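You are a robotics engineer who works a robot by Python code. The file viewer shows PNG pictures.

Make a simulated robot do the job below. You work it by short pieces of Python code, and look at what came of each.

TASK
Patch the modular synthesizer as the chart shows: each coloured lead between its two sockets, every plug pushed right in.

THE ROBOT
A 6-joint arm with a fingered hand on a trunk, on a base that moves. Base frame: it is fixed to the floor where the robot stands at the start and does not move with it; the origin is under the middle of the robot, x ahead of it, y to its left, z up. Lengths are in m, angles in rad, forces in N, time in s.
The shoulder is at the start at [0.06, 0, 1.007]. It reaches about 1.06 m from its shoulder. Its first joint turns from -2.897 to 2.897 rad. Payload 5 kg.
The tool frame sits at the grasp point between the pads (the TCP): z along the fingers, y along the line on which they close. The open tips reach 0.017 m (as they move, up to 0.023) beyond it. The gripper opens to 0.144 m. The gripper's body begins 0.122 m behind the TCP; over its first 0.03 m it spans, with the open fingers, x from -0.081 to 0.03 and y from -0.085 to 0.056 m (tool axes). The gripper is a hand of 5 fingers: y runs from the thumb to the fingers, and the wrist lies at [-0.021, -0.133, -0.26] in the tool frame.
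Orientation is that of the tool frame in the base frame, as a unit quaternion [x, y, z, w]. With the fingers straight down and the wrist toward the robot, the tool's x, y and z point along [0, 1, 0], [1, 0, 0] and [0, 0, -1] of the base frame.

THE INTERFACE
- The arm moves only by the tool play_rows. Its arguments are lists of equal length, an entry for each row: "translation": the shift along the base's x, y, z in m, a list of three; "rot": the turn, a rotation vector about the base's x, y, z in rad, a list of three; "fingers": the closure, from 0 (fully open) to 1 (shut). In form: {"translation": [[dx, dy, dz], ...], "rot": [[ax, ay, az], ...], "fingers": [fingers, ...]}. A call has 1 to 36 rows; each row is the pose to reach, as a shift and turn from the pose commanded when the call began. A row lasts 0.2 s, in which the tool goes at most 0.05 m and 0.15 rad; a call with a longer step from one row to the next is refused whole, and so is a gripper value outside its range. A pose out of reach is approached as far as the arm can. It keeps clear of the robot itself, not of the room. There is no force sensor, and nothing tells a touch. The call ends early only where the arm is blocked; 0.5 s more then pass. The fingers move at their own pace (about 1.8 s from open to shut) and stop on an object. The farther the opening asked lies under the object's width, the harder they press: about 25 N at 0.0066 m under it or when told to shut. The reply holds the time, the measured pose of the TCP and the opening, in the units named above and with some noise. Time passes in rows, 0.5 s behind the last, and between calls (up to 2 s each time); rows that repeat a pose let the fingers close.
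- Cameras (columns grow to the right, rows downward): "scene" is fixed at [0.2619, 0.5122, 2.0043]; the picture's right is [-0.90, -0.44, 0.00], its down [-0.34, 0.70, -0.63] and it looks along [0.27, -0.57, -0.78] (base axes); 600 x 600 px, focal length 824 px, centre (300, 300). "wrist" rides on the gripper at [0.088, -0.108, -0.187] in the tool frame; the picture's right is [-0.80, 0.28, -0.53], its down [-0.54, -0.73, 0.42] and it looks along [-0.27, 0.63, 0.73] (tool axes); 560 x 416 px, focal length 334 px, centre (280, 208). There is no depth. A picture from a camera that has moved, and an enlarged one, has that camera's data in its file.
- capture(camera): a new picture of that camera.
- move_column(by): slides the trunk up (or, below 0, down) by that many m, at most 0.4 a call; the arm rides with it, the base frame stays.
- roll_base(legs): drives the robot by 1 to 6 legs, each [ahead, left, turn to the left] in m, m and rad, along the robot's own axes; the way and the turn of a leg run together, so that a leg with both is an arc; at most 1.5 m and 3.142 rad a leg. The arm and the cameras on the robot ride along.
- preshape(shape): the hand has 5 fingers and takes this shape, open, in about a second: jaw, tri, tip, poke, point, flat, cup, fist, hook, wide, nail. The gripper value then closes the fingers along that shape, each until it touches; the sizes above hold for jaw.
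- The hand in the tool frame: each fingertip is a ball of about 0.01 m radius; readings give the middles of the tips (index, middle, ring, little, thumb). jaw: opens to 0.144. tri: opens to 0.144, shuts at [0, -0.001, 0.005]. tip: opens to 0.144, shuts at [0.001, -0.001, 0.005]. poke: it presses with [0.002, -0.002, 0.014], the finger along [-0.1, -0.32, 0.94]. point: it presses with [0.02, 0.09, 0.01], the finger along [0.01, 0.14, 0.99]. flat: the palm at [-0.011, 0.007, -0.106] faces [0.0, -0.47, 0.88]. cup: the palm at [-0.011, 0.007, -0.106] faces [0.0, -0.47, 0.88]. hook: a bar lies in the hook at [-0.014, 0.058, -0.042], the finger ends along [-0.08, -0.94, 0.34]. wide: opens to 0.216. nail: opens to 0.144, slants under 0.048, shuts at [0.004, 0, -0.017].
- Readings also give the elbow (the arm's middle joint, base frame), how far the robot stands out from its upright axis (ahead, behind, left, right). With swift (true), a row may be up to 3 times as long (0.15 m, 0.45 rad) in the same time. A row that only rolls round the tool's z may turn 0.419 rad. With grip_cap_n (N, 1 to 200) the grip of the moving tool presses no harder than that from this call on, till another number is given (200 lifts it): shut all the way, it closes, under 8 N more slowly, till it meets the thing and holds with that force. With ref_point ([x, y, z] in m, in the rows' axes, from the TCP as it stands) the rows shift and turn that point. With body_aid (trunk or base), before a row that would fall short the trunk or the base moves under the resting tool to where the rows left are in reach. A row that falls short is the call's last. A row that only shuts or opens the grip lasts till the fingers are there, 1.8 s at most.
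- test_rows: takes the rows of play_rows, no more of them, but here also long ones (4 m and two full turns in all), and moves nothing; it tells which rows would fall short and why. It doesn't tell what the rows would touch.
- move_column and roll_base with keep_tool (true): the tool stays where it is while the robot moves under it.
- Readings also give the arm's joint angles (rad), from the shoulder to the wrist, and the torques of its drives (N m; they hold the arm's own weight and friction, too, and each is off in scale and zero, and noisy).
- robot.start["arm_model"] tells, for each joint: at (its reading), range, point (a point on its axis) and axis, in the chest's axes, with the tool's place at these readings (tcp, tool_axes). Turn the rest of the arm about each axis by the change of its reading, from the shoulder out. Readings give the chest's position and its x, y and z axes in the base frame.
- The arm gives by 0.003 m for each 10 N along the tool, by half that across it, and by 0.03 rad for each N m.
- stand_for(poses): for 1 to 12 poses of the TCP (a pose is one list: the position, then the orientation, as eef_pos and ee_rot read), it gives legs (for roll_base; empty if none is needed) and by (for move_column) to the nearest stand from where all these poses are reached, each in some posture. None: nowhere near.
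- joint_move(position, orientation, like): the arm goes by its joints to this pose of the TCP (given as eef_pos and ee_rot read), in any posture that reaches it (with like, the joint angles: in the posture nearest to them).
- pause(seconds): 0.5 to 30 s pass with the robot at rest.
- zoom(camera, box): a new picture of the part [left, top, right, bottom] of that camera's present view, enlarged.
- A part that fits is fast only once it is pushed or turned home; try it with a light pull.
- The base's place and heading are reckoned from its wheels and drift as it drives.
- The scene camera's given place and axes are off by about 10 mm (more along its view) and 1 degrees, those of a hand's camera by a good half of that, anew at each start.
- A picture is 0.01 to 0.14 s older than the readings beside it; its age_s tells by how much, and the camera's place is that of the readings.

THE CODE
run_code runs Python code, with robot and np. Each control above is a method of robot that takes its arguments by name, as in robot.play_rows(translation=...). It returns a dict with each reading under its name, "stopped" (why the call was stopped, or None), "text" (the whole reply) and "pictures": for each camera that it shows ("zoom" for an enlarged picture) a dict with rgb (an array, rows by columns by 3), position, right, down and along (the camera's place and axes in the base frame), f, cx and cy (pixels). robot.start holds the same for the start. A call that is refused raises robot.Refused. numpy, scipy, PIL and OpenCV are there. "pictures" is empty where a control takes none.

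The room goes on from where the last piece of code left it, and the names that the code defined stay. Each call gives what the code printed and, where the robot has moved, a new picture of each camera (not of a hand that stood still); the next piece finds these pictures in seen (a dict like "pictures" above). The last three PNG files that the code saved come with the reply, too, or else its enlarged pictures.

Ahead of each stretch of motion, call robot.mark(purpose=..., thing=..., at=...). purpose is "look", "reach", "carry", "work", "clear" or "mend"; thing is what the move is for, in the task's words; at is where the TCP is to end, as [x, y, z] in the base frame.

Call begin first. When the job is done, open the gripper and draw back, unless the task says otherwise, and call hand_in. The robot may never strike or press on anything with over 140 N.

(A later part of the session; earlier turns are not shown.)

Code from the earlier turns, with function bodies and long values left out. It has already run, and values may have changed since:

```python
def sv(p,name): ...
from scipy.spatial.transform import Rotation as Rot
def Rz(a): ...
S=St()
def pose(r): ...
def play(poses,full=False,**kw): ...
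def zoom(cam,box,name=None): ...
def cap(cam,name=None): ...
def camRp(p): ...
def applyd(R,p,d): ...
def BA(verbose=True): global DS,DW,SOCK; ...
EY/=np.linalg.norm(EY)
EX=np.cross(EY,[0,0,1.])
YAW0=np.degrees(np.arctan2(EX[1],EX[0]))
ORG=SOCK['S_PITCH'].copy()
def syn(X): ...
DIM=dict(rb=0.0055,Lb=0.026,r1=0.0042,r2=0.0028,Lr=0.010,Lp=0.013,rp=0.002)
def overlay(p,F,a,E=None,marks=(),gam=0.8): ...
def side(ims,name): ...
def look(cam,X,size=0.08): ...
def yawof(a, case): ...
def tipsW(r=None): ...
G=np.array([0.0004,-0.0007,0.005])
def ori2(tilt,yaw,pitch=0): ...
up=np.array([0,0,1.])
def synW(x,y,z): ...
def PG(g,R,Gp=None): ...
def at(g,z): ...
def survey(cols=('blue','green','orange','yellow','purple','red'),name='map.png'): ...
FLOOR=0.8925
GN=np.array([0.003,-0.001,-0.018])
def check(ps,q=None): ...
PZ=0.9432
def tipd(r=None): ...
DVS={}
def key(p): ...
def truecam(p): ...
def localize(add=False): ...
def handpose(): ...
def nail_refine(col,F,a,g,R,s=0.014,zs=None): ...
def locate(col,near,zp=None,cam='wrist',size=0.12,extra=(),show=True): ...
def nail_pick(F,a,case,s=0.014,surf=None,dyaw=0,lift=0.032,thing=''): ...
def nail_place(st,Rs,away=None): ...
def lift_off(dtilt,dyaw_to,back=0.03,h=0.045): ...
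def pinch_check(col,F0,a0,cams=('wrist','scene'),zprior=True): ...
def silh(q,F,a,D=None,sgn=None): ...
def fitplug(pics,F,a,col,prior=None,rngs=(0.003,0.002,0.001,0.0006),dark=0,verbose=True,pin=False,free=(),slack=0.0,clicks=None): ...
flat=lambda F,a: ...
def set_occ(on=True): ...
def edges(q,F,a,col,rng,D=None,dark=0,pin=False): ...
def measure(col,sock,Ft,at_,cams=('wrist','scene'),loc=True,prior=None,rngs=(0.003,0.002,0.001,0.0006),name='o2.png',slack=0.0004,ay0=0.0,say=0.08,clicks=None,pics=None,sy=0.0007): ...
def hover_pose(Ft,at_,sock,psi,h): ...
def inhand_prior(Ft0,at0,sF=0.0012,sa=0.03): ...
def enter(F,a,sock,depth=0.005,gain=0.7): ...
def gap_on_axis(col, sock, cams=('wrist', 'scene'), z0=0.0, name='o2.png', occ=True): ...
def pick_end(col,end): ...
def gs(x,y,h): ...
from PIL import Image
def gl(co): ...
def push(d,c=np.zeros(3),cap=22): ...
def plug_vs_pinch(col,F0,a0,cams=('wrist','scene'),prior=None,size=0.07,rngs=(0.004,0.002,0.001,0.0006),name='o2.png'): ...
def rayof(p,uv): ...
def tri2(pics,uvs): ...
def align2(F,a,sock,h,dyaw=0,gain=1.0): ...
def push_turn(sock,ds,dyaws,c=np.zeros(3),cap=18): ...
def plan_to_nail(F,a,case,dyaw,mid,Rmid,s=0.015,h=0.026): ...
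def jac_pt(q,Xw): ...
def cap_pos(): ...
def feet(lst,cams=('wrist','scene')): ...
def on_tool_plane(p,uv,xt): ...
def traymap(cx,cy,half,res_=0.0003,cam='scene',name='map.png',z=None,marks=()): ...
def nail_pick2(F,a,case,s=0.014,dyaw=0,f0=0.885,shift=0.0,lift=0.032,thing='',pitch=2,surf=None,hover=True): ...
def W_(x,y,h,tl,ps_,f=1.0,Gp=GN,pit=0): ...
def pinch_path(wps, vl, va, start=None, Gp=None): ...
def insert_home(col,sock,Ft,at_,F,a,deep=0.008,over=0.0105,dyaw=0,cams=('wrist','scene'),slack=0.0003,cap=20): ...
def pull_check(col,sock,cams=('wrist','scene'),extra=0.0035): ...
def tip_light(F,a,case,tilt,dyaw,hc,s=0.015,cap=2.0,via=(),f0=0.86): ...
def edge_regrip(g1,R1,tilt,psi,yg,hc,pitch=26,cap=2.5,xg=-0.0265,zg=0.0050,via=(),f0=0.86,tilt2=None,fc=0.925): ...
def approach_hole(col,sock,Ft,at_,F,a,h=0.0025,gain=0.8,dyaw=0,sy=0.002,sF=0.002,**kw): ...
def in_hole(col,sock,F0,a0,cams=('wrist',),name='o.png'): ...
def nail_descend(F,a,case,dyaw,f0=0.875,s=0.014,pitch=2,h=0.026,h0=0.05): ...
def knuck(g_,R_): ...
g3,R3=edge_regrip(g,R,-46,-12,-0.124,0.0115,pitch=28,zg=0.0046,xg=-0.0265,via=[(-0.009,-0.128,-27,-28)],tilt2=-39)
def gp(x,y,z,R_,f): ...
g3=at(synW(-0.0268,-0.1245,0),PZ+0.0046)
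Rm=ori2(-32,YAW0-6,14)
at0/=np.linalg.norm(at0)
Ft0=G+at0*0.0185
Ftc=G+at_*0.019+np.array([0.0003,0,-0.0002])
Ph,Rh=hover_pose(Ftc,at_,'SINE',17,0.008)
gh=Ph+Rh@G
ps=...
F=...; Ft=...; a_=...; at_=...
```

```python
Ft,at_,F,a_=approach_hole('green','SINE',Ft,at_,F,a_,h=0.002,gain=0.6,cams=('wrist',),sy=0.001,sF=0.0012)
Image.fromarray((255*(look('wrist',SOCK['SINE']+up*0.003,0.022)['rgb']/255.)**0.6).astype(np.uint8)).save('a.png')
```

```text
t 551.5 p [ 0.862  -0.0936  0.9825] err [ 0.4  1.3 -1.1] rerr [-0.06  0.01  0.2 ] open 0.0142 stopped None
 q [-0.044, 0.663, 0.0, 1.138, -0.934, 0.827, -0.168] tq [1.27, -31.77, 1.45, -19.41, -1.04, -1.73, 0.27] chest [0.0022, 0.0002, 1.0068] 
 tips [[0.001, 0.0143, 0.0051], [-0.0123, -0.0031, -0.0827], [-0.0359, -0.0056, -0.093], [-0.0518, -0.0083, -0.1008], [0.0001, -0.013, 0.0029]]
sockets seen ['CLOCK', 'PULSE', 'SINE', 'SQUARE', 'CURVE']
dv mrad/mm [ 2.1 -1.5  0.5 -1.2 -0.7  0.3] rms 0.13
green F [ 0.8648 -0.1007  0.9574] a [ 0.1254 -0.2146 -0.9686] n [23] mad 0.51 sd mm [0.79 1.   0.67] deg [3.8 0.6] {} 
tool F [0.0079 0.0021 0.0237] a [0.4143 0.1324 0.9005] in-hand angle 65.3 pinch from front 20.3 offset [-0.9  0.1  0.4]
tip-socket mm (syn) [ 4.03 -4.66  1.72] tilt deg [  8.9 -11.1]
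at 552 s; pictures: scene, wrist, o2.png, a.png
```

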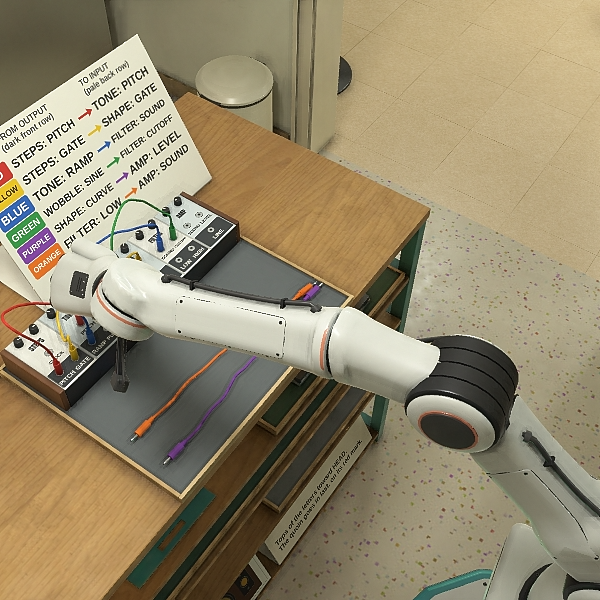

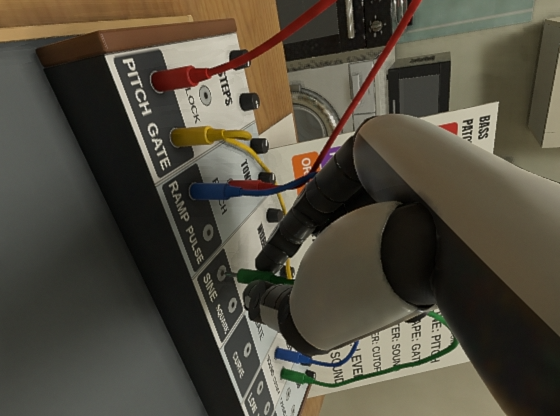

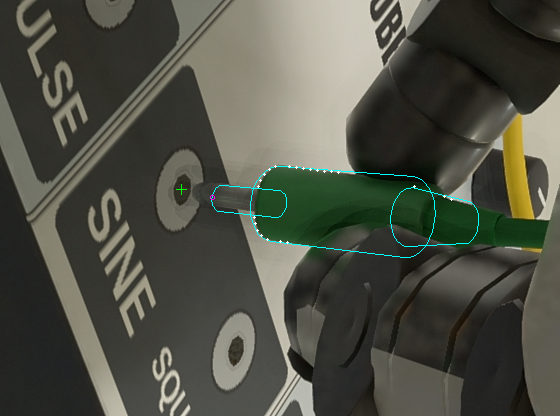

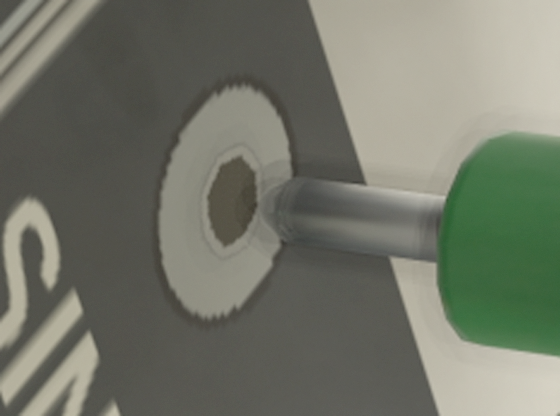

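```python
Ft=np.array([0.0131,-0.0011,0.0224]);at_=np.array([0.6191,0.0344,0.7846]);at_/=np.linalg.norm(at_)
Pn,Rn=handpose();F=Pn+Rn@Ft;a_=Rn@at_
print((syn(F+a_*DIM['Lp'])-syn(SOCK['SINE']))*1000,np.degrees([a_@EX,a_@EY]))
overlay(look('wrist',F-a_*0.003,0.045),F,a_,None,[SOCK['SINE']],gam=0.55).save('a.png')
Ft1,at1,F1,a1=measure('green','SINE',Ft,at_,cams=('wrist',),loc=False,prior=lambda Fl,al:np.r_[(Fl-Ft)/0.001,(al-at_)/0.015],say=0.2,sy=0.001,rngs=(0.0012,0.001,0.0006))
```

```text
[-2.8461  1.7179 -0.8198] [-0.5077 -0.0865]
green F [ 0.8612 -0.0965  0.9551] a [-0.027  -0.0136 -0.9995] n [14] mad 0.37 sd mm [0.57 0.7  0.99] deg [0.8 0.5] {} 
tool F [ 0.0131 -0.0007  0.0226] a [0.6112 0.0146 0.7914] in-hand angle 52.3 pinch from front 21.7 offset [-0.5 -0.3  0.4]
tip-socket mm (syn) [-2.68  1.52 -0.95] tilt deg [-1.4 -1. ]
at 552 s; pictures: a.png, o2.png
```

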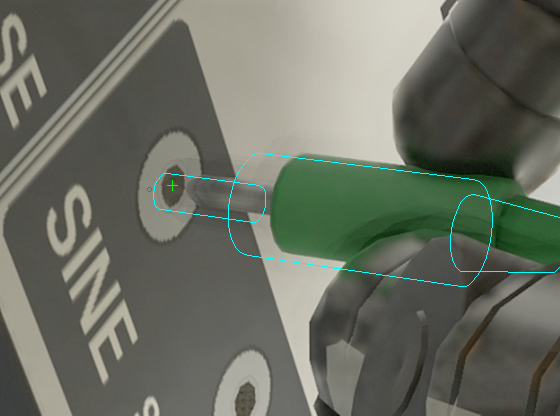

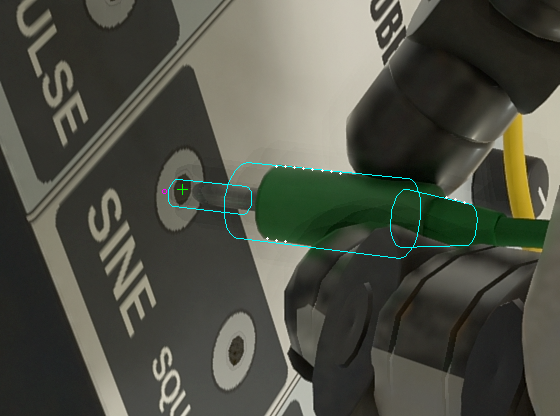

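```python
r=robot.capture(camera='wrist');print([k for k in r.keys()])
p=r['pictures']['wrist'];Rc,tc=camRp(p);Pn,Rn=pose(S.last)
print(Rn.T@(tc-Pn),Rn.T@Rc)
if 'eef_pos' in r:
    Pn,Rn=pose(r);print(Rn.T@(tc-Pn),Rn.T@Rc, pose(S.last)[0],Pn)
print(r['text'][:600])
p=S.last['pictures'].get('wrist') if S.last.get('pictures') else None
if p is not None:
    Rc,tc=camRp(p);Pn,Rn=pose(S.last);print('last',Rn.T@(tc-Pn),Rn.T@Rc)
p=seen['wrist'];print(p['position'],tc)
```

```text
['stopped', 'text', 'taken', 'pictures']
[ 0.0856 -0.1072 -0.1857] [[-0.7958 -0.5425 -0.2691]
 [ 0.2837 -0.7265  0.6259]
 [-0.535   0.4218  0.732 ]]
taken
[0.7321 0.0707 1.0796] [0.7321 0.0707 1.0796]
at 552 s; pictures: none, as the robot has not moved
```

```python
p=robot.start['pictures']['wrist'];Rc,tc=camRp(p);Pn,Rn=pose(robot.start)
MT=Rn.T@(tc-Pn);MR=Rot.from_matrix(Rn.T@Rc).as_matrix();print(MT,MR)
def handpose():
    p=cap('wrist');R0_,t0=camRp(p);R0_=Rot.from_matrix(R0_).as_matrix()
    if key(p) in DVS: R0_,t0=applyd(R0_,t0,DVS[key(p)])
    Rn=R0_@MR.T
    return t0-Rn@MT,Rn
Ft=G+at_*0.019
for sF in (0.002,):
    Ft1,at1,F1,a1=measure('green','SINE',Ft,at_,cams=('wrist',),loc=False,prior=lambda Fl,al:np.r_[(Fl-Ft)/sF,(al-at_)/0.015],say=0.2,sy=0.001,rngs=(0.003,0.002,0.001,0.0006))
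```

```text
[ 0.0872 -0.1067 -0.1855] [[-0.798  -0.54   -0.2676]
 [ 0.2806 -0.7259  0.6279]
 [-0.5334  0.426   0.7308]]
green F [ 0.862  -0.0971  0.9593] a [-0.0055 -0.0038 -1.    ] n [29] mad 0.18 sd mm [0.66 0.82 0.64] deg [0.8 0.4] {} 
tool F [0.012  0.001  0.0198] a [0.6183 0.0409 0.7849] in-hand angle 51.8 pinch from front 18.9 offset [-0.1  0.9  0. ]
tip-socket mm (syn) [-1.45  1.17  3.22] tilt deg [-0.3 -0.3]
at 552 s; pictures: o2.png
```

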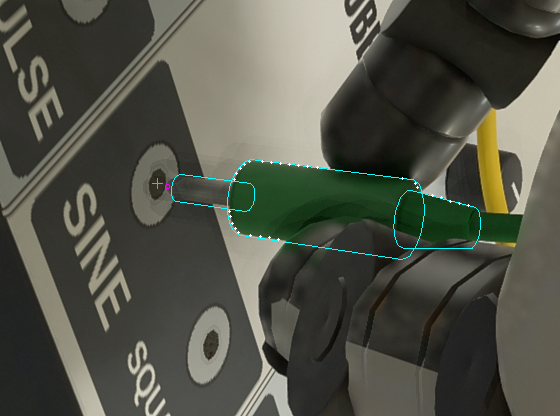

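```python
Rdoc=np.array([[-0.80,0.28,-0.53],[-0.54,-0.73,0.42],[-0.27,0.63,0.73]]).T;Rdoc=Rot.from_matrix(Rdoc).as_matrix()
MS={'doc':(np.array([0.088,-0.108,-0.187]),Rdoc),'start':(MT.copy(),MR.copy())}
def addmount():
    p=cap('wrist');Rc,tc=camRp(p);Pn,Rn=pose(S.last)
    MS[key(p)]=(Rn.T@(tc-Pn),Rot.from_matrix(Rn.T@Rc).as_matrix())
    global MT,MR
    Gc=np.mean([R_.T@(G-t_) for t_,R_ in MS.values()],0)
    MR=Rot.from_matrix([R_ for t_,R_ in MS.values()]).mean().as_matrix();MT=G-MR@Gc
addmount()
for k,(t_,R_) in MS.items(): print((R_.T@(G-t_)*1000).round(1))
def handpose():
    addmount()
    p=cap('wrist');R0_,t0=camRp(p);R0_=Rot.from_matrix(R0_).as_matrix()
    if key(p) in DVS: R0_,t0=applyd(R0_,t0,DVS[key(p)])
    Rn=R0_@MR.T
    return t0-Rn@MT,Rn
for sy in (0.0004,0.001,0.01):
    Ft1,at1,F1,a1=measure('green','SINE',Ft,at_,cams=('wrist',),loc=False,prior=lambda Fl,al:np.r_[(Fl-Ft)/0.004,(al-at_)/0.015],say=0.2,sy=sy,rngs=(0.003,0.002,0.001,0.0006))
```

```text
[ -2.4  50.5 231.3]
[ -2.6  51.1 229. ]
[ -4.   49.3 229.2]
green F [ 0.8623 -0.0974  0.959 ] a [-0.0062 -0.0032 -1.    ] n [29] mad 0.17 sd mm [0.45 0.57 0.44] deg [0.7 0.4] {} 
tool F [0.0113 0.0002 0.0198] a [0.6178 0.0389 0.7853] in-hand angle 51.8 pinch from front 18.4 offset [-0.5  0.1  0.4]
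tip-socket mm (syn) [-1.14  0.89  2.95] tilt deg [-0.3 -0.2]
green F [ 0.8628 -0.098   0.9586] a [-0.0076 -0.0024 -1.    ] n [28] mad 0.17 sd mm [0.73 0.92 0.72] deg [0.8 0.4] {} 
tool F [0.011  0.0006 0.0206] a [0.6186 0.0376 0.7848] in-hand angle 51.8 pinch from front 18.8 offset [-1.   0.6  0.8]
tip-socket mm (syn) [-0.6   0.38  2.48] tilt deg [-0.4 -0.2]
green F [ 0.8632 -0.0985  0.9582] a [-0.0096 -0.0002 -1.    ] n [27] mad 0.17 sd mm [0.87 1.1  0.86] deg [0.8 0.4] {} 
tool F [0.0108 0.0009 0.0212] a [0.6207 0.036  0.7833] in-hand angle 51.6 pinch from front 19.2 offset [-1.5  0.9  1.1]
tip-socket mm (syn) [-0.14 -0.04  2.07] tilt deg [-0.5 -0.1]
at 552 s; pictures: o2.png
```

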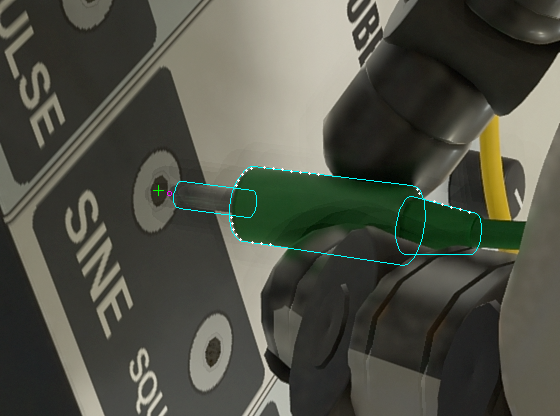

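```python
Ft,at_,F,a_=measure('green','SINE',Ft,at_,cams=('wrist',),loc=False,prior=lambda Fl,al:np.r_[(Fl-Ft)/0.004,(al-at_)/0.015],say=0.2,sy=0.001,rngs=(0.003,0.002,0.001,0.0006))
Ft,at_,F,a_,ok=insert_home('green','SINE',Ft,at_,F,a_,deep=0.0085,cams=('wrist',),cap=19)
```

```text
green F [ 0.8628 -0.098   0.9586] a [-0.007  -0.0017 -1.    ] n [28] mad 0.19 sd mm [0.72 0.91 0.71] deg [0.8 0.4] {} 
tool F [0.0111 0.0006 0.0205] a [0.6191 0.0384 0.7844] in-hand angle 51.7 pinch from front 18.8 offset [-1.   0.5  0.8]
tip-socket mm (syn) [-0.59  0.41  2.49] tilt deg [-0.4 -0.2]
t 552.9 p [ 0.864  -0.0957  0.9743] err [ 1.9 -0.3  1.7] rerr [-0.06  0.01  0.2 ] open 0.0143 stopped None
 q [-0.044, 0.668, 0.0, 1.15, -0.944, 0.808, -0.141] tq [0.95, -30.05, 1.46, -16.63, -0.82, -1.36, 0.4] chest [0.002, 0.0002, 1.0069] 
 tips [[0.001, 0.0143, 0.0051], [-0.0123, -0.0031, -0.0827], [-0.0359, -0.0056, -0.093], [-0.0518, -0.0083, -0.1008], [0.0001, -0.013, 0.0029]]
sockets seen ['CLOCK', 'PULSE', 'SQUARE', 'A_SOUND', 'LOW', 'CURVE']
dv mrad/mm [ 1.1 -0.1  1.2  0.3 -0.3  0.3] rms 0.23
green F [ 0.8644 -0.0998  0.9501] a [ 0.0068 -0.0469 -0.9989] n [28] mad 0.14 sd mm [0.7  0.89 0.74] deg [1.8 0.6] {} 
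tool F [0.0102 0.0009 0.0215] a [0.5814 0.0431 0.8125] in-hand angle 54.4 pinch from front 19.2 offset [-1.4  0.8  0.9]
tip-socket mm (syn) [ 1.55 -1.7  -5.92] tilt deg [ 0.8 -2.6]
t 554.8 p [ 0.8643 -0.0929  0.9624] err [2.1 3.1 9.1] rerr [-0.09 -0.58  0.23] open 0.0133 stopped None
 q [-0.044, 0.674, 0.0, 1.176, -0.97, 0.773, -0.086] tq [1.03, -21.36, 1.52, -10.3, 0.17, 0.08, 0.49] chest [0.0006, 0.0001, 1.0084] 
 tips [[0.0034, 0.0129, 0.004], [-0.0123, -0.0031, -0.0827], [-0.0359, -0.0056, -0.093], [-0.0518, -0.0083, -0.1008], [-0.0038, -0.0124, 0.0032]]
sockets seen ['CLOCK', 'PULSE', 'A_SOUND', 'LOW', 'CURVE']
dv mrad/mm [ 2.4 -0.5  1.1  0.1  0.8  0.3] rms 0.68
green SINE gap mm -0.07 tilt [-1.8 -2.3] n [26]
tipd 0.02631672472022307
at 555 s; pictures: scene, wrist, o.png, o2.png
```

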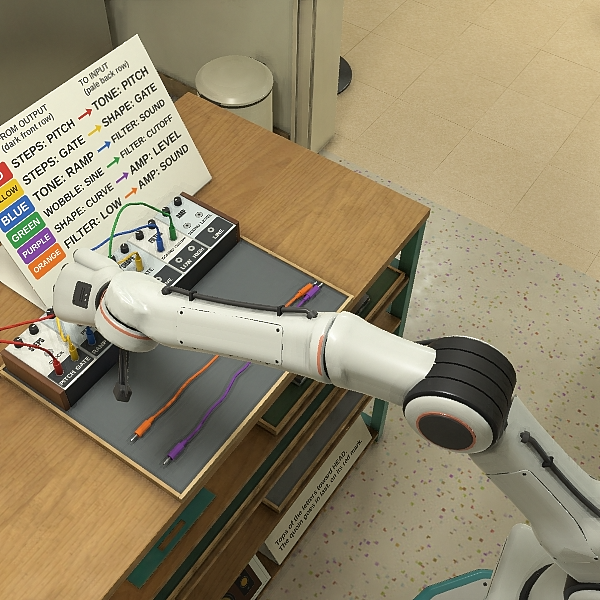

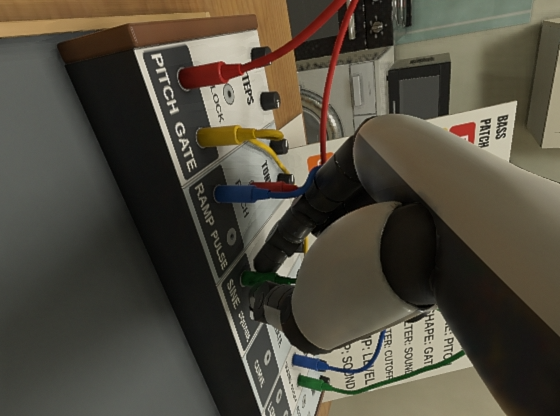

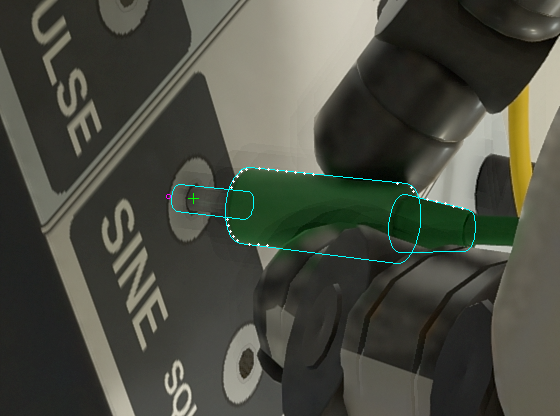

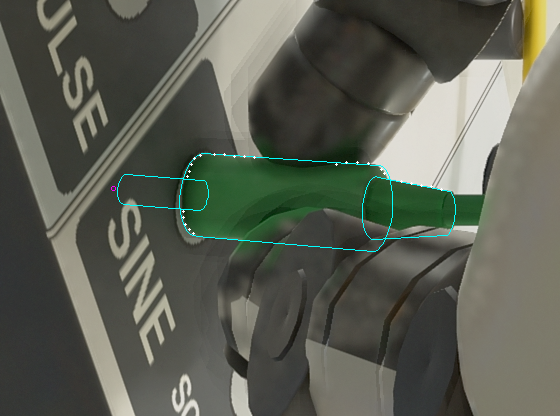

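```python
ims=[]
for sk in ('SINE','RAMP','S_GATE'):
    I=overlay(look('wrist',SOCK[sk]+up*0.002,0.020),None,None,None,[SOCK[sk]],gam=0.55);ims.append(I.crop((72,0,488,416)))
side(ims,'a.png')
gap_on_axis('blue','RAMP',cams=('wrist',),occ=False,name='tmp.png')
gap_on_axis('yellow','S_GATE',cams=('wrist',),occ=False,name='tmp.png')
F,a_,ax_=in_hole('green','SINE',SOCK['SINE'],-up)
```

```text
sockets seen ['CLOCK', 'PULSE', 'A_SOUND', 'LOW', 'CURVE']
dv mrad/mm [ 2.2 -0.5  1.1  0.1  0.8  0.3] rms 0.66
blue RAMP gap mm -0.31 tilt [ 0.2 -0.2] n [56]
sockets seen ['CLOCK', 'PULSE', 'A_SOUND', 'LOW', 'CURVE']
dv mrad/mm [ 2.2 -0.5  1.1  0.1  0.8  0.3] rms 0.65
yellow S_GATE gap mm -0.56 tilt [ 0.1 -0.2] n [53]
sockets seen ['CLOCK', 'PULSE', 'A_SOUND', 'LOW', 'CURVE']
dv mrad/mm [ 2.2 -0.5  1.1  0.1  0.8  0.3] rms 0.66
depth 14.0 tilt [-0.7 -3.5] pinch-axis [ 0.6  1.9 15.3] offset tool [-0.6 -0.5  0.4] from front 15.4 n [26]
at 555 s; pictures: a.png, tmp.png, o.png
```

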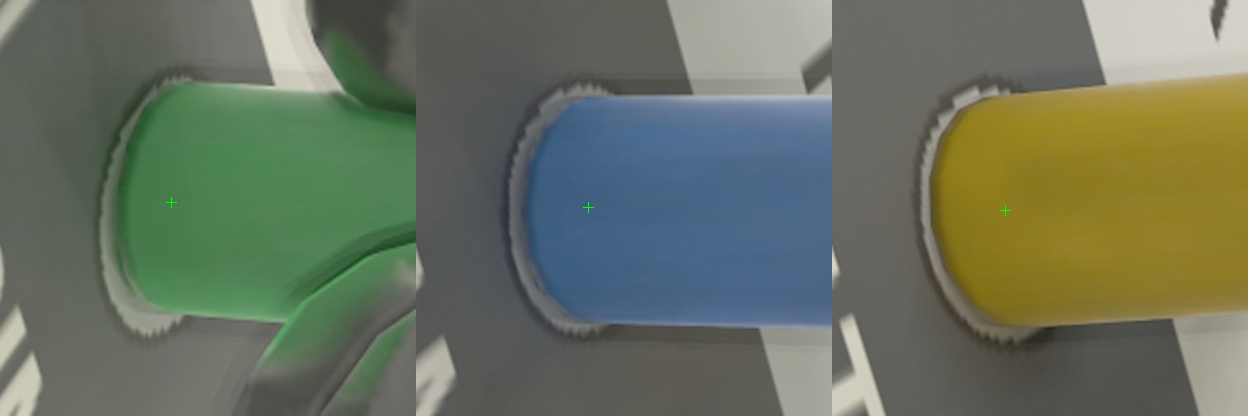

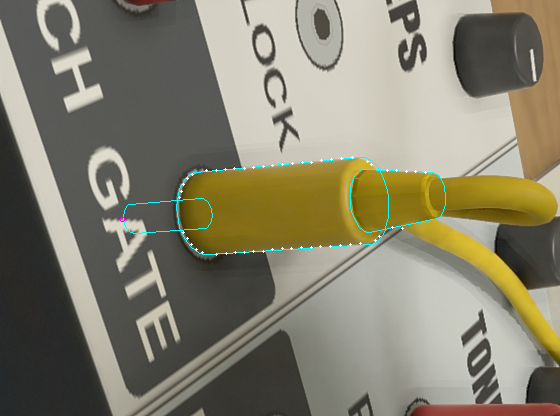

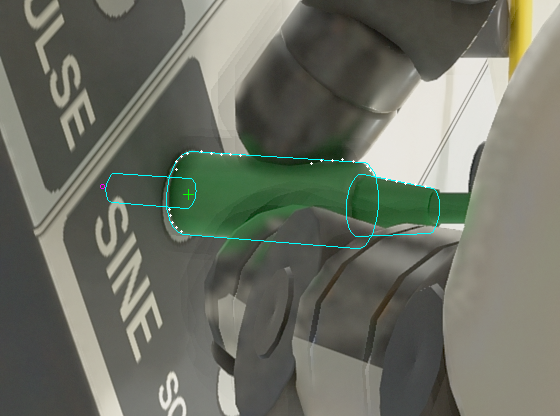

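```python
push(0.0018,c=-EX*0.0007-EY*0.0021,cap=20)
gap_on_axis('green','SINE',cams=('wrist',),z0=-0.0003)
gap_on_axis('blue','RAMP',cams=('wrist',),occ=False,name='tmp.png')
ims=[]
for sk in ('SINE','RAMP'):
    I=overlay(look('wrist',SOCK[sk]+up*0.002,0.020),None,None,None,[SOCK[sk]],gam=0.55);ims.append(I.crop((72,0,488,416)))
side(ims,'a.png')
```

```text
t 555.8 p [ 0.8649 -0.0948  0.9612] err [3.7 3.2 9.7] rerr [-0.02 -0.78  0.4 ] open 0.0126 stopped None
 q [-0.044, 0.672, 0.0, 1.183, -0.972, 0.766, -0.082] tq [2.66, -20.05, 1.66, -8.83, 0.06, 0.76, 0.46] chest [0.0006, 0.0004, 1.0085] 
 tips [[0.0022, 0.0124, 0.0041], [-0.0124, -0.0044, -0.0824], [-0.0359, -0.0056, -0.093], [-0.0518, -0.0083, -0.1008], [-0.0048, -0.0124, 0.0018]]
sockets seen ['CLOCK', 'PULSE', 'A_SOUND', 'LOW', 'CURVE']
dv mrad/mm [ 1.8 -1.   1.3 -0.1  0.6 -0. ] rms 0.62
green SINE gap mm -0.13 tilt [-1.3 -1.7] n [27]
sockets seen ['CLOCK', 'PULSE', 'A_SOUND', 'LOW', 'CURVE']
dv mrad/mm [ 2.  -1.   1.3 -0.2  0.7 -0.1] rms 0.6
blue RAMP gap mm -0.25 tilt [ 0.  -0.1] n [56]
at 556 s; pictures: scene, wrist, o2.png, tmp.png, a.png
```

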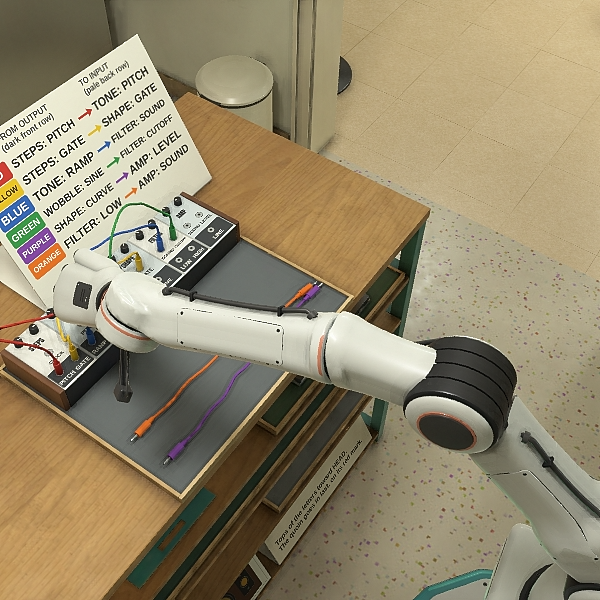

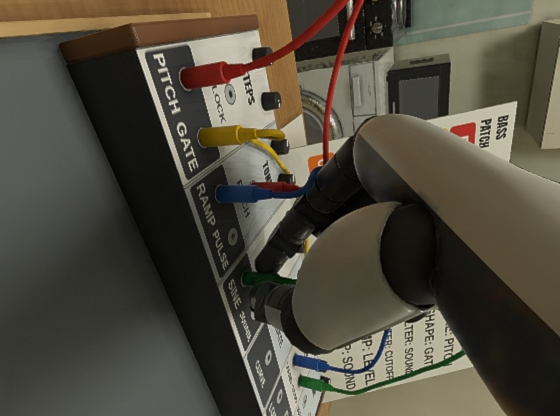

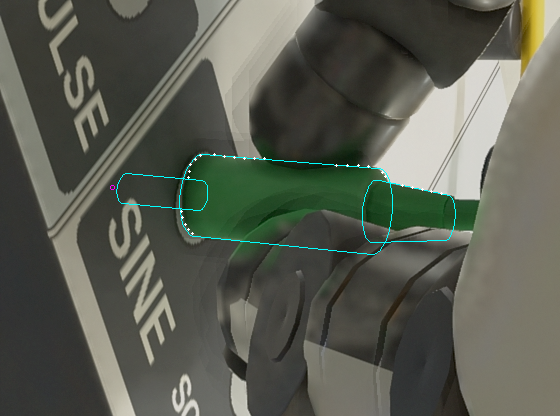

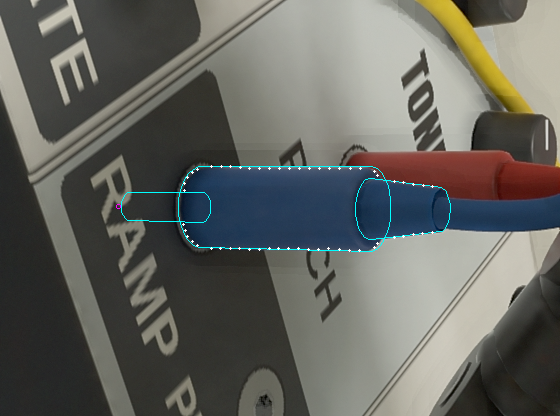

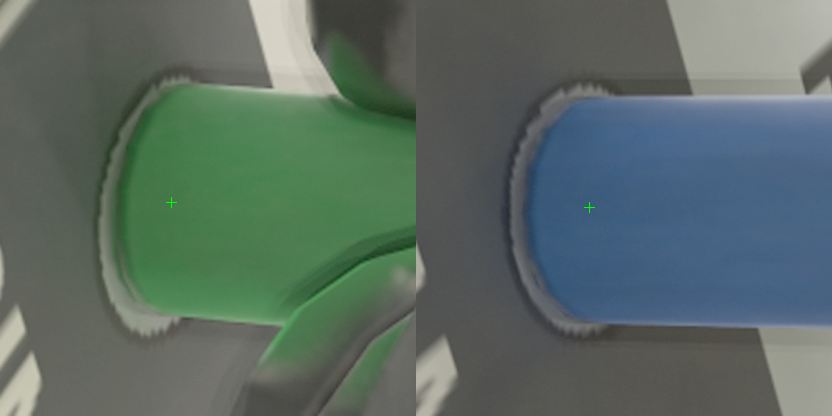

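```python
ez=pose(S.last)[0][2]-S.p[2];D=ez+0.0035;p0=S.p.copy();c=EX*0.0015+EY*0.002
play([(p0+(up*D+c)*k_,S.R,1.0) for k_ in (0.33,0.66,0.9,1.0)],True,grip_cap_n=15)
gap_on_axis('green','SINE',cams=('wrist',),z0=-0.0003)
gap_on_axis('blue','RAMP',cams=('wrist',),occ=False,name='tmp.png')
ims=[]
for sk in ('SINE','RAMP'):
    I=overlay(look('wrist',SOCK[sk]+up*0.002,0.020),None,None,None,[SOCK[sk]],gam=0.55);ims.append(I.crop((72,0,488,416)))
side(ims,'a.png')
```

```text
t 556.8 p [ 0.8645 -0.0953  0.9633] err [ 1.5  0.9 -1.4] rerr [ 0.05 -0.03  0.3 ] open 0.0092 stopped None
 q [-0.042, 0.677, 0.0, 1.161, -0.949, 0.791, -0.119] tq [2.56, -31.34, 1.29, -18.15, -1.17, -1.23, 0.13] chest [0.001, 0.0012, 1.0088] 
 tips [[0.0016, 0.0132, 0.0051], [-0.0124, -0.0044, -0.0824], [-0.0359, -0.0056, -0.093], [-0.0518, -0.0083, -0.1008], [-0.0022, -0.0131, 0.0036]]
sockets seen ['CLOCK', 'PULSE', 'LOW', 'CURVE']
dv mrad/mm [ 2.9 -1.8  1.  -0.5 -0.1 -0.1] rms 0.3
green SINE gap mm -0.12 tilt [-0.3 -0.4] n [30]
sockets seen ['CLOCK', 'PULSE', 'A_SOUND', 'LOW', 'CURVE']
dv mrad/mm [ 2.7 -1.7  1.  -0.5 -0.2 -0.1] rms 0.33
blue RAMP gap mm -0.32 tilt [ 0.2 -0.2] n [56]
at 557 s; pictures: scene, wrist, o2.png, tmp.png, a.png
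```

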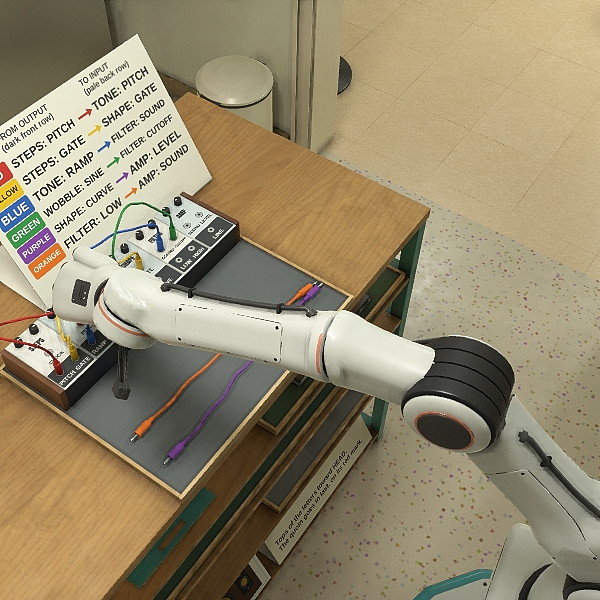

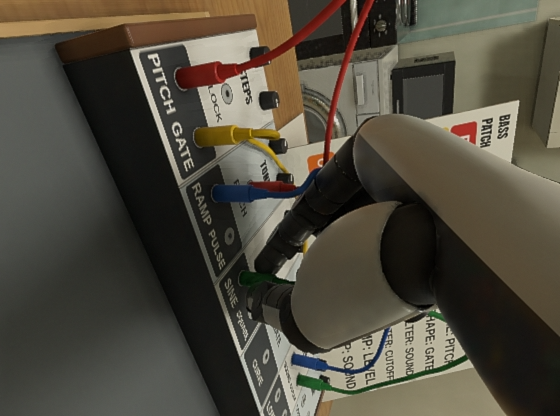

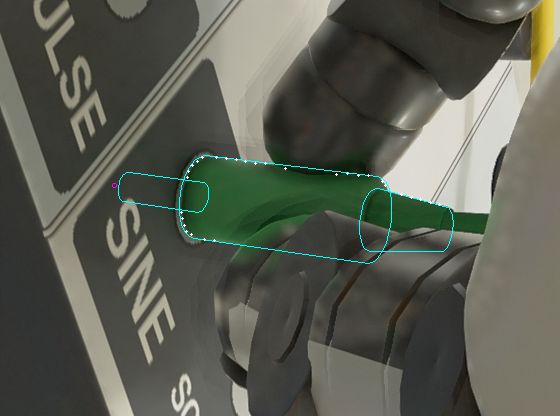

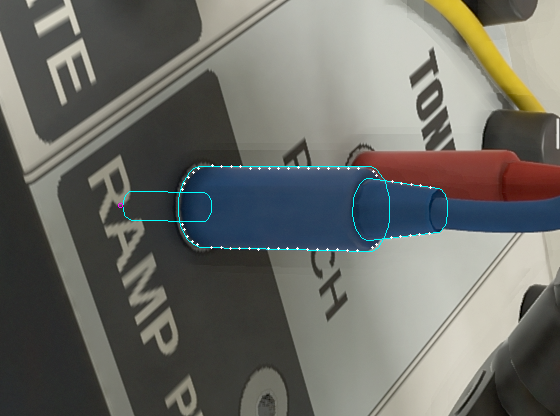

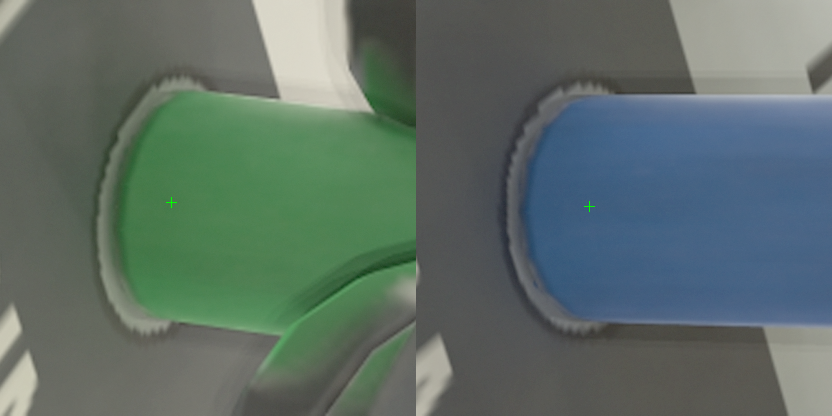

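```python
ps=[(S.p-up*0.0025,S.R,1.0),(S.p-up*0.0025,S.R,0.86)]
Rr=ori2(0,YAW0-8,0)
wp=[(synW(-0.003,-0.130,0.032),S.R,0.86),(synW(-0.014,-0.122,0.055),ori2(34,YAW0+15),0.86),(synW(-0.06,-0.125,0.066),ori2(24,YAW0+10),0.86),(synW(-0.125,-0.19,0.05),ori2(10,YAW0+2),0.86),(gs(-0.168,-0.305,0.055),Rr,0.86),(gs(-0.171,-0.325,0.030),Rr,0.86)]
ps+=pinch_path(wp,0.024,0.11,start=ps[-1]);q=check(ps)
robot.mark(purpose='clear',thing='green plug in WOBBLE: SINE',at=ps[10][0].tolist())
play(ps[:11])
robot.mark(purpose='reach',thing='orange lead, right plug (to part it from the purple one)',at=PG(gs(-0.171,-0.325,0.0112),Rr).tolist())
play(ps[11:],True)
print([(syn(t)*1000).round(1) for t in tipsW()])
traymap(-0.19,-0.345,0.07,res_=0.0002,cam='wrist',z=FLOOR+0.003,marks=[at(t,FLOOR) for t in tipsW()])
feet([('green','SINE'),('green','CUTOFF'),('blue','RAMP'),('blue','F_SOUND')],cams=('scene',))
```

```text
rows 19 ikerr 0.0 max step [0.05 0.07 0.   0.08 0.1  0.03 0.05] min|q6| 0.57 end [ 0.47  0.31  0.    1.71  0.09  0.57 -0.5 ]
t 560.2 p [ 0.7339 -0.1281  0.998 ] err [0.7 1.1 0.8] rerr [-0.1  -0.29  0.16] open 0.0198 stopped None
t 562.8 p [ 0.6686 -0.2571  0.9269] err [ 1.   0.3 -0.6] rerr [-0.07  0.09  0.01] open 0.0198 stopped None
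 q [0.468, 0.311, 0.0, 1.714, 0.091, 0.569, -0.501] tq [0.75, -24.21, 1.45, -18.32, 0.14, -1.78, 0.24] chest [0.0006, 0.0002, 1.0084] 
 tips [[0.0009, 0.0201, 0.0066], [-0.0123, -0.0064, -0.0668], [-0.0355, -0.0097, -0.0783], [-0.0518, -0.0119, -0.0875], [0.0, -0.021, 0.0044]]
[array([-149.4, -326.9,  -21.9]), array([-190.2, -322.1,  -19.6])]
green SINE gap mm -0.72 tilt [0.6 0.2] n [54]
green CUTOFF gap mm -0.78 tilt [ 0.7 -0.3] n [56]
blue RAMP gap mm -0.73 tilt [-0.1 -0.9] n [54]
blue F_SOUND gap mm -0.8 tilt [ 0.2 -0.4] n [56]
at 563 s; pictures: scene, wrist, map.png, tmp.png, feet_scene.png
```

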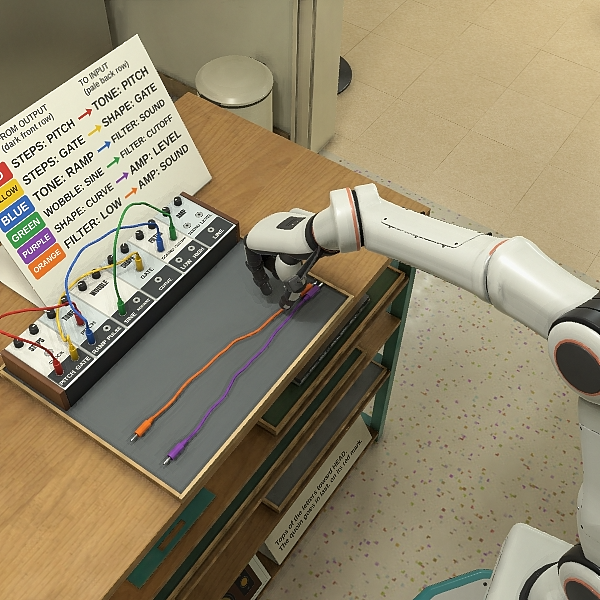

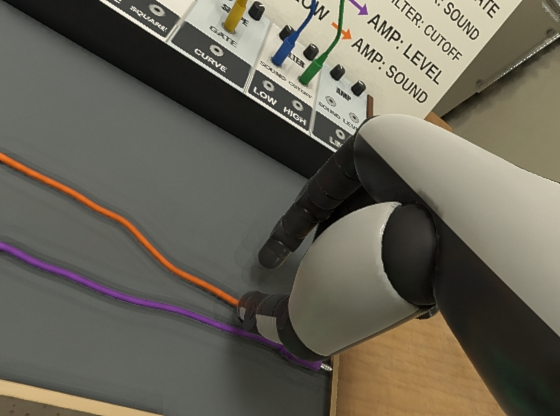

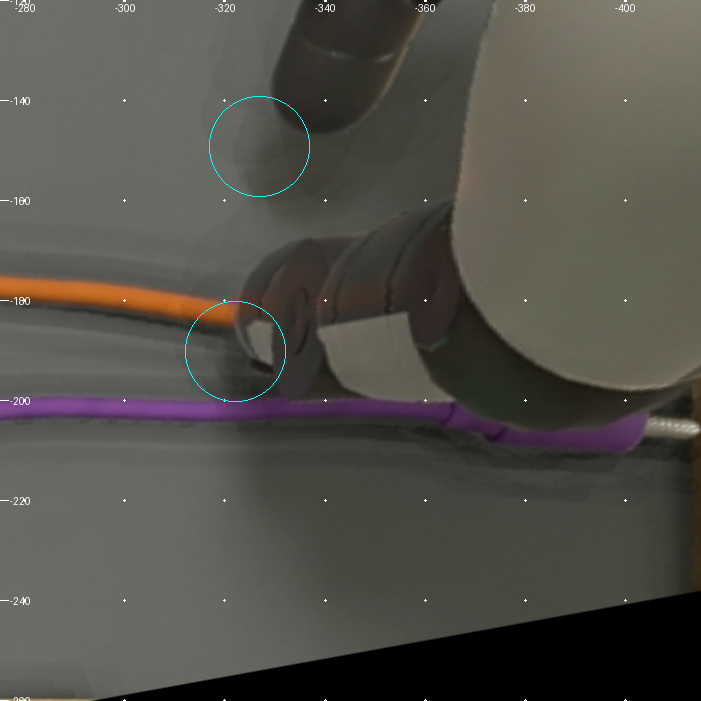

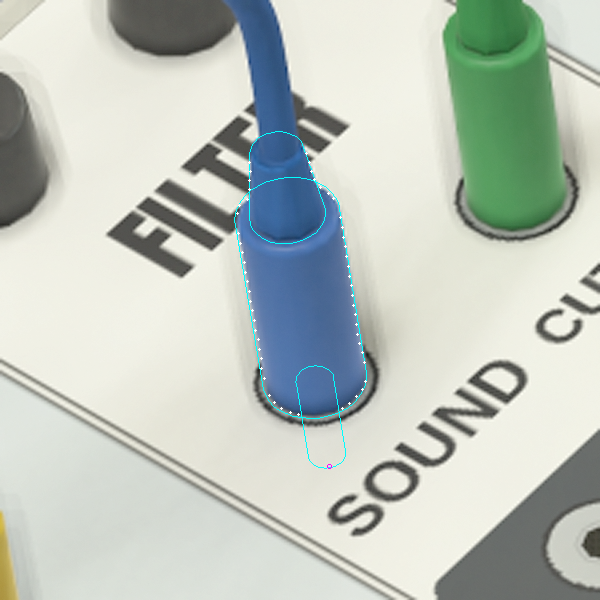

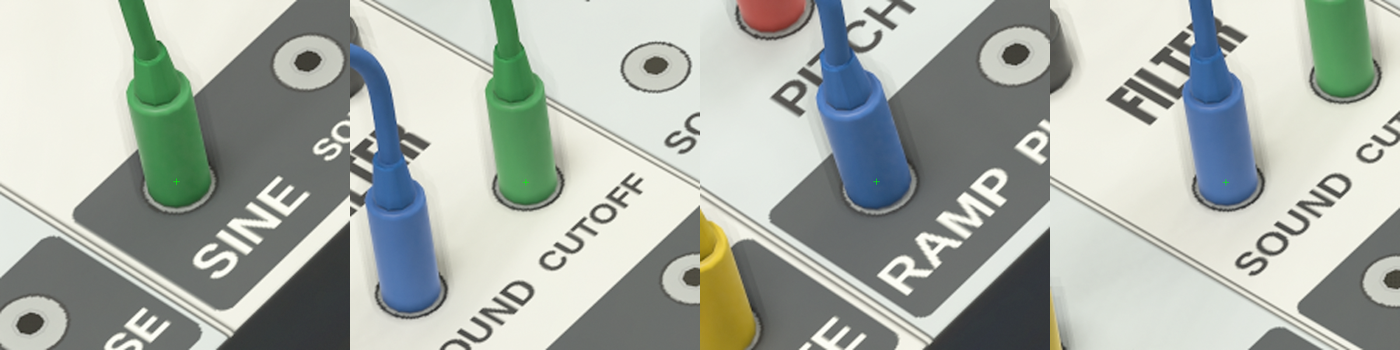

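```python
def th(x,y,h): return (gs(x+0.0192,y-0.0029,h),Rr,0.86)
robot.mark(purpose='work',thing='part the orange plug from the purple one',at=PG(th(-0.163,-0.385,0.0116)[0],Rr).tolist())
ps=pinch_path([th(-0.1923,-0.320,0.016),th(-0.1925,-0.327,0.0116),th(-0.193,-0.355,0.0114),th(-0.192,-0.377,0.0116),th(-0.180,-0.384,0.0116),th(-0.163,-0.385,0.0116)],0.0075,0.1);check(ps)
play(ps,True)
print([(syn(t)*1000).round(1) for t in tipsW()])
sv(zoom('scene',[250,230,360,340]),'s.png');sv(zoom('wrist',[180,200,400,400]),'w.png')
```

```text
rows 16 ikerr 0.0 max step [0.01 0.02 0.   0.03 0.02 0.02 0.03] min|q6| 0.53 end [ 0.56  0.46  0.    1.55  0.17  0.61 -0.66]
t 566.5 p [ 0.6846 -0.3241  0.9105] err [-0.8 -0.5  1.4] rerr [0.02 0.16 0.01] open 0.0227 stopped None
 q [0.559, 0.454, 0.0, 1.55, 0.162, 0.621, -0.661] tq [0.54, -24.2, 1.52, -16.03, 0.46, -1.84, 0.2] chest [0.0011, -0.0002, 1.0087] 
 tips [[0.0009, 0.0201, 0.0066], [-0.0123, -0.0064, -0.0668], [-0.0355, -0.0097, -0.0783], [-0.0518, -0.0119, -0.0875], [-0.0004, -0.0225, 0.0048]]
[array([-123.8, -390.9,  -38.3]), array([-166.2, -386.3,  -36.4])]
at 567 s; pictures: scene, wrist, s.png, w.png
```

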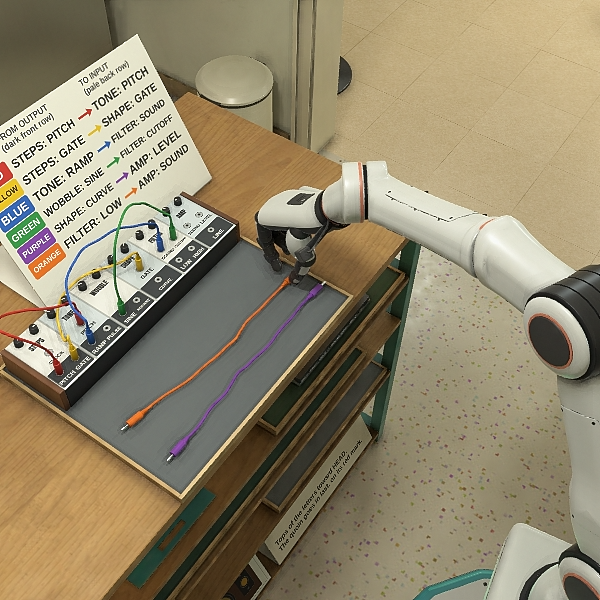

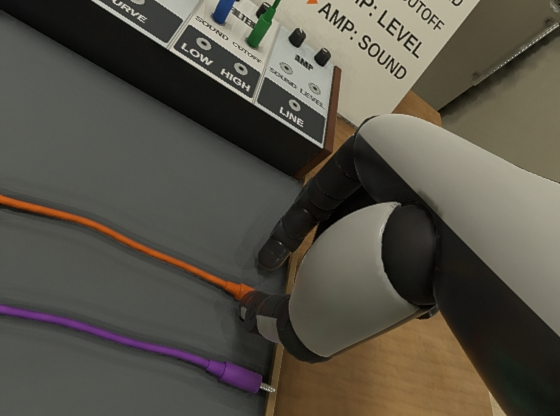

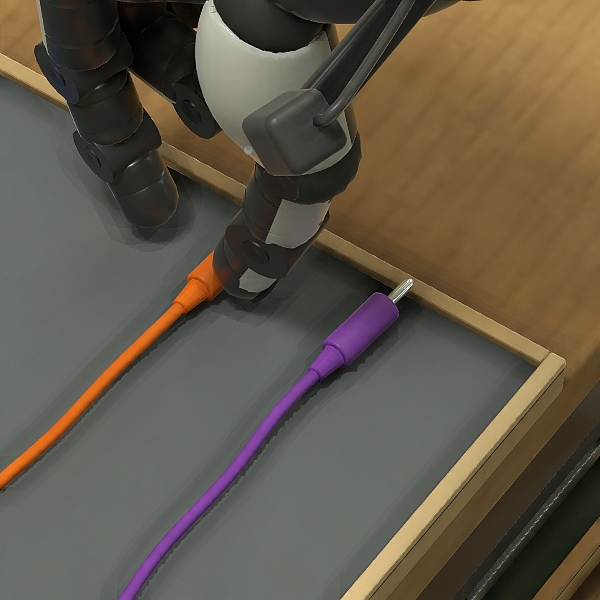

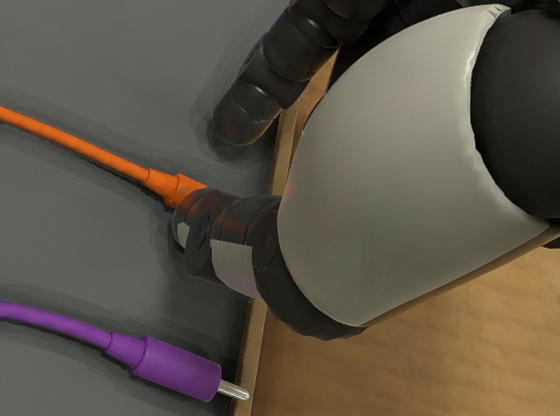

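```python
robot.mark(purpose='reach',thing='orange lead, right plug',at=PG(gs(-0.152,-0.383,0.0105),Rr,GN).tolist())
ps=pinch_path([(gs(-0.147,-0.387,0.020),Rr,0.86),(gs(-0.150,-0.384,0.036),Rr,0.86)],0.012,0.1);play(ps)
r=robot.preshape(shape='nail');S.f=0.0;S.last=r
Fo,ao=locate('orange',gs(-0.152,-0.383,0.005),size=0.09)
print('rel yaw A',yawof(ao,'A')-YAW0)
PL=survey(cols=('orange','purple'),name='map.png')
```

```text
t 568.5 p [ 0.6806 -0.319   0.934 ] err [ 0.8 -0.2  0.5] rerr [-0.09 -0.07  0.01] open 0.0204 stopped None
orange centre [-159.9 -388.9  -44.4] dir [-92.2  -0. ] n 56
rel yaw A -2.2063459351018118
orange centre [-158.6 -388.6] dir -92.0 n 56
orange centre [-126.6  -20.1] dir 81.6 n 56
purple centre [-210.3  -20.5] dir 90.3 n 56
purple centre [-208.2 -373.3] dir 99.2 n 23
at 585 s; pictures: scene, wrist, o.png, map.png
```

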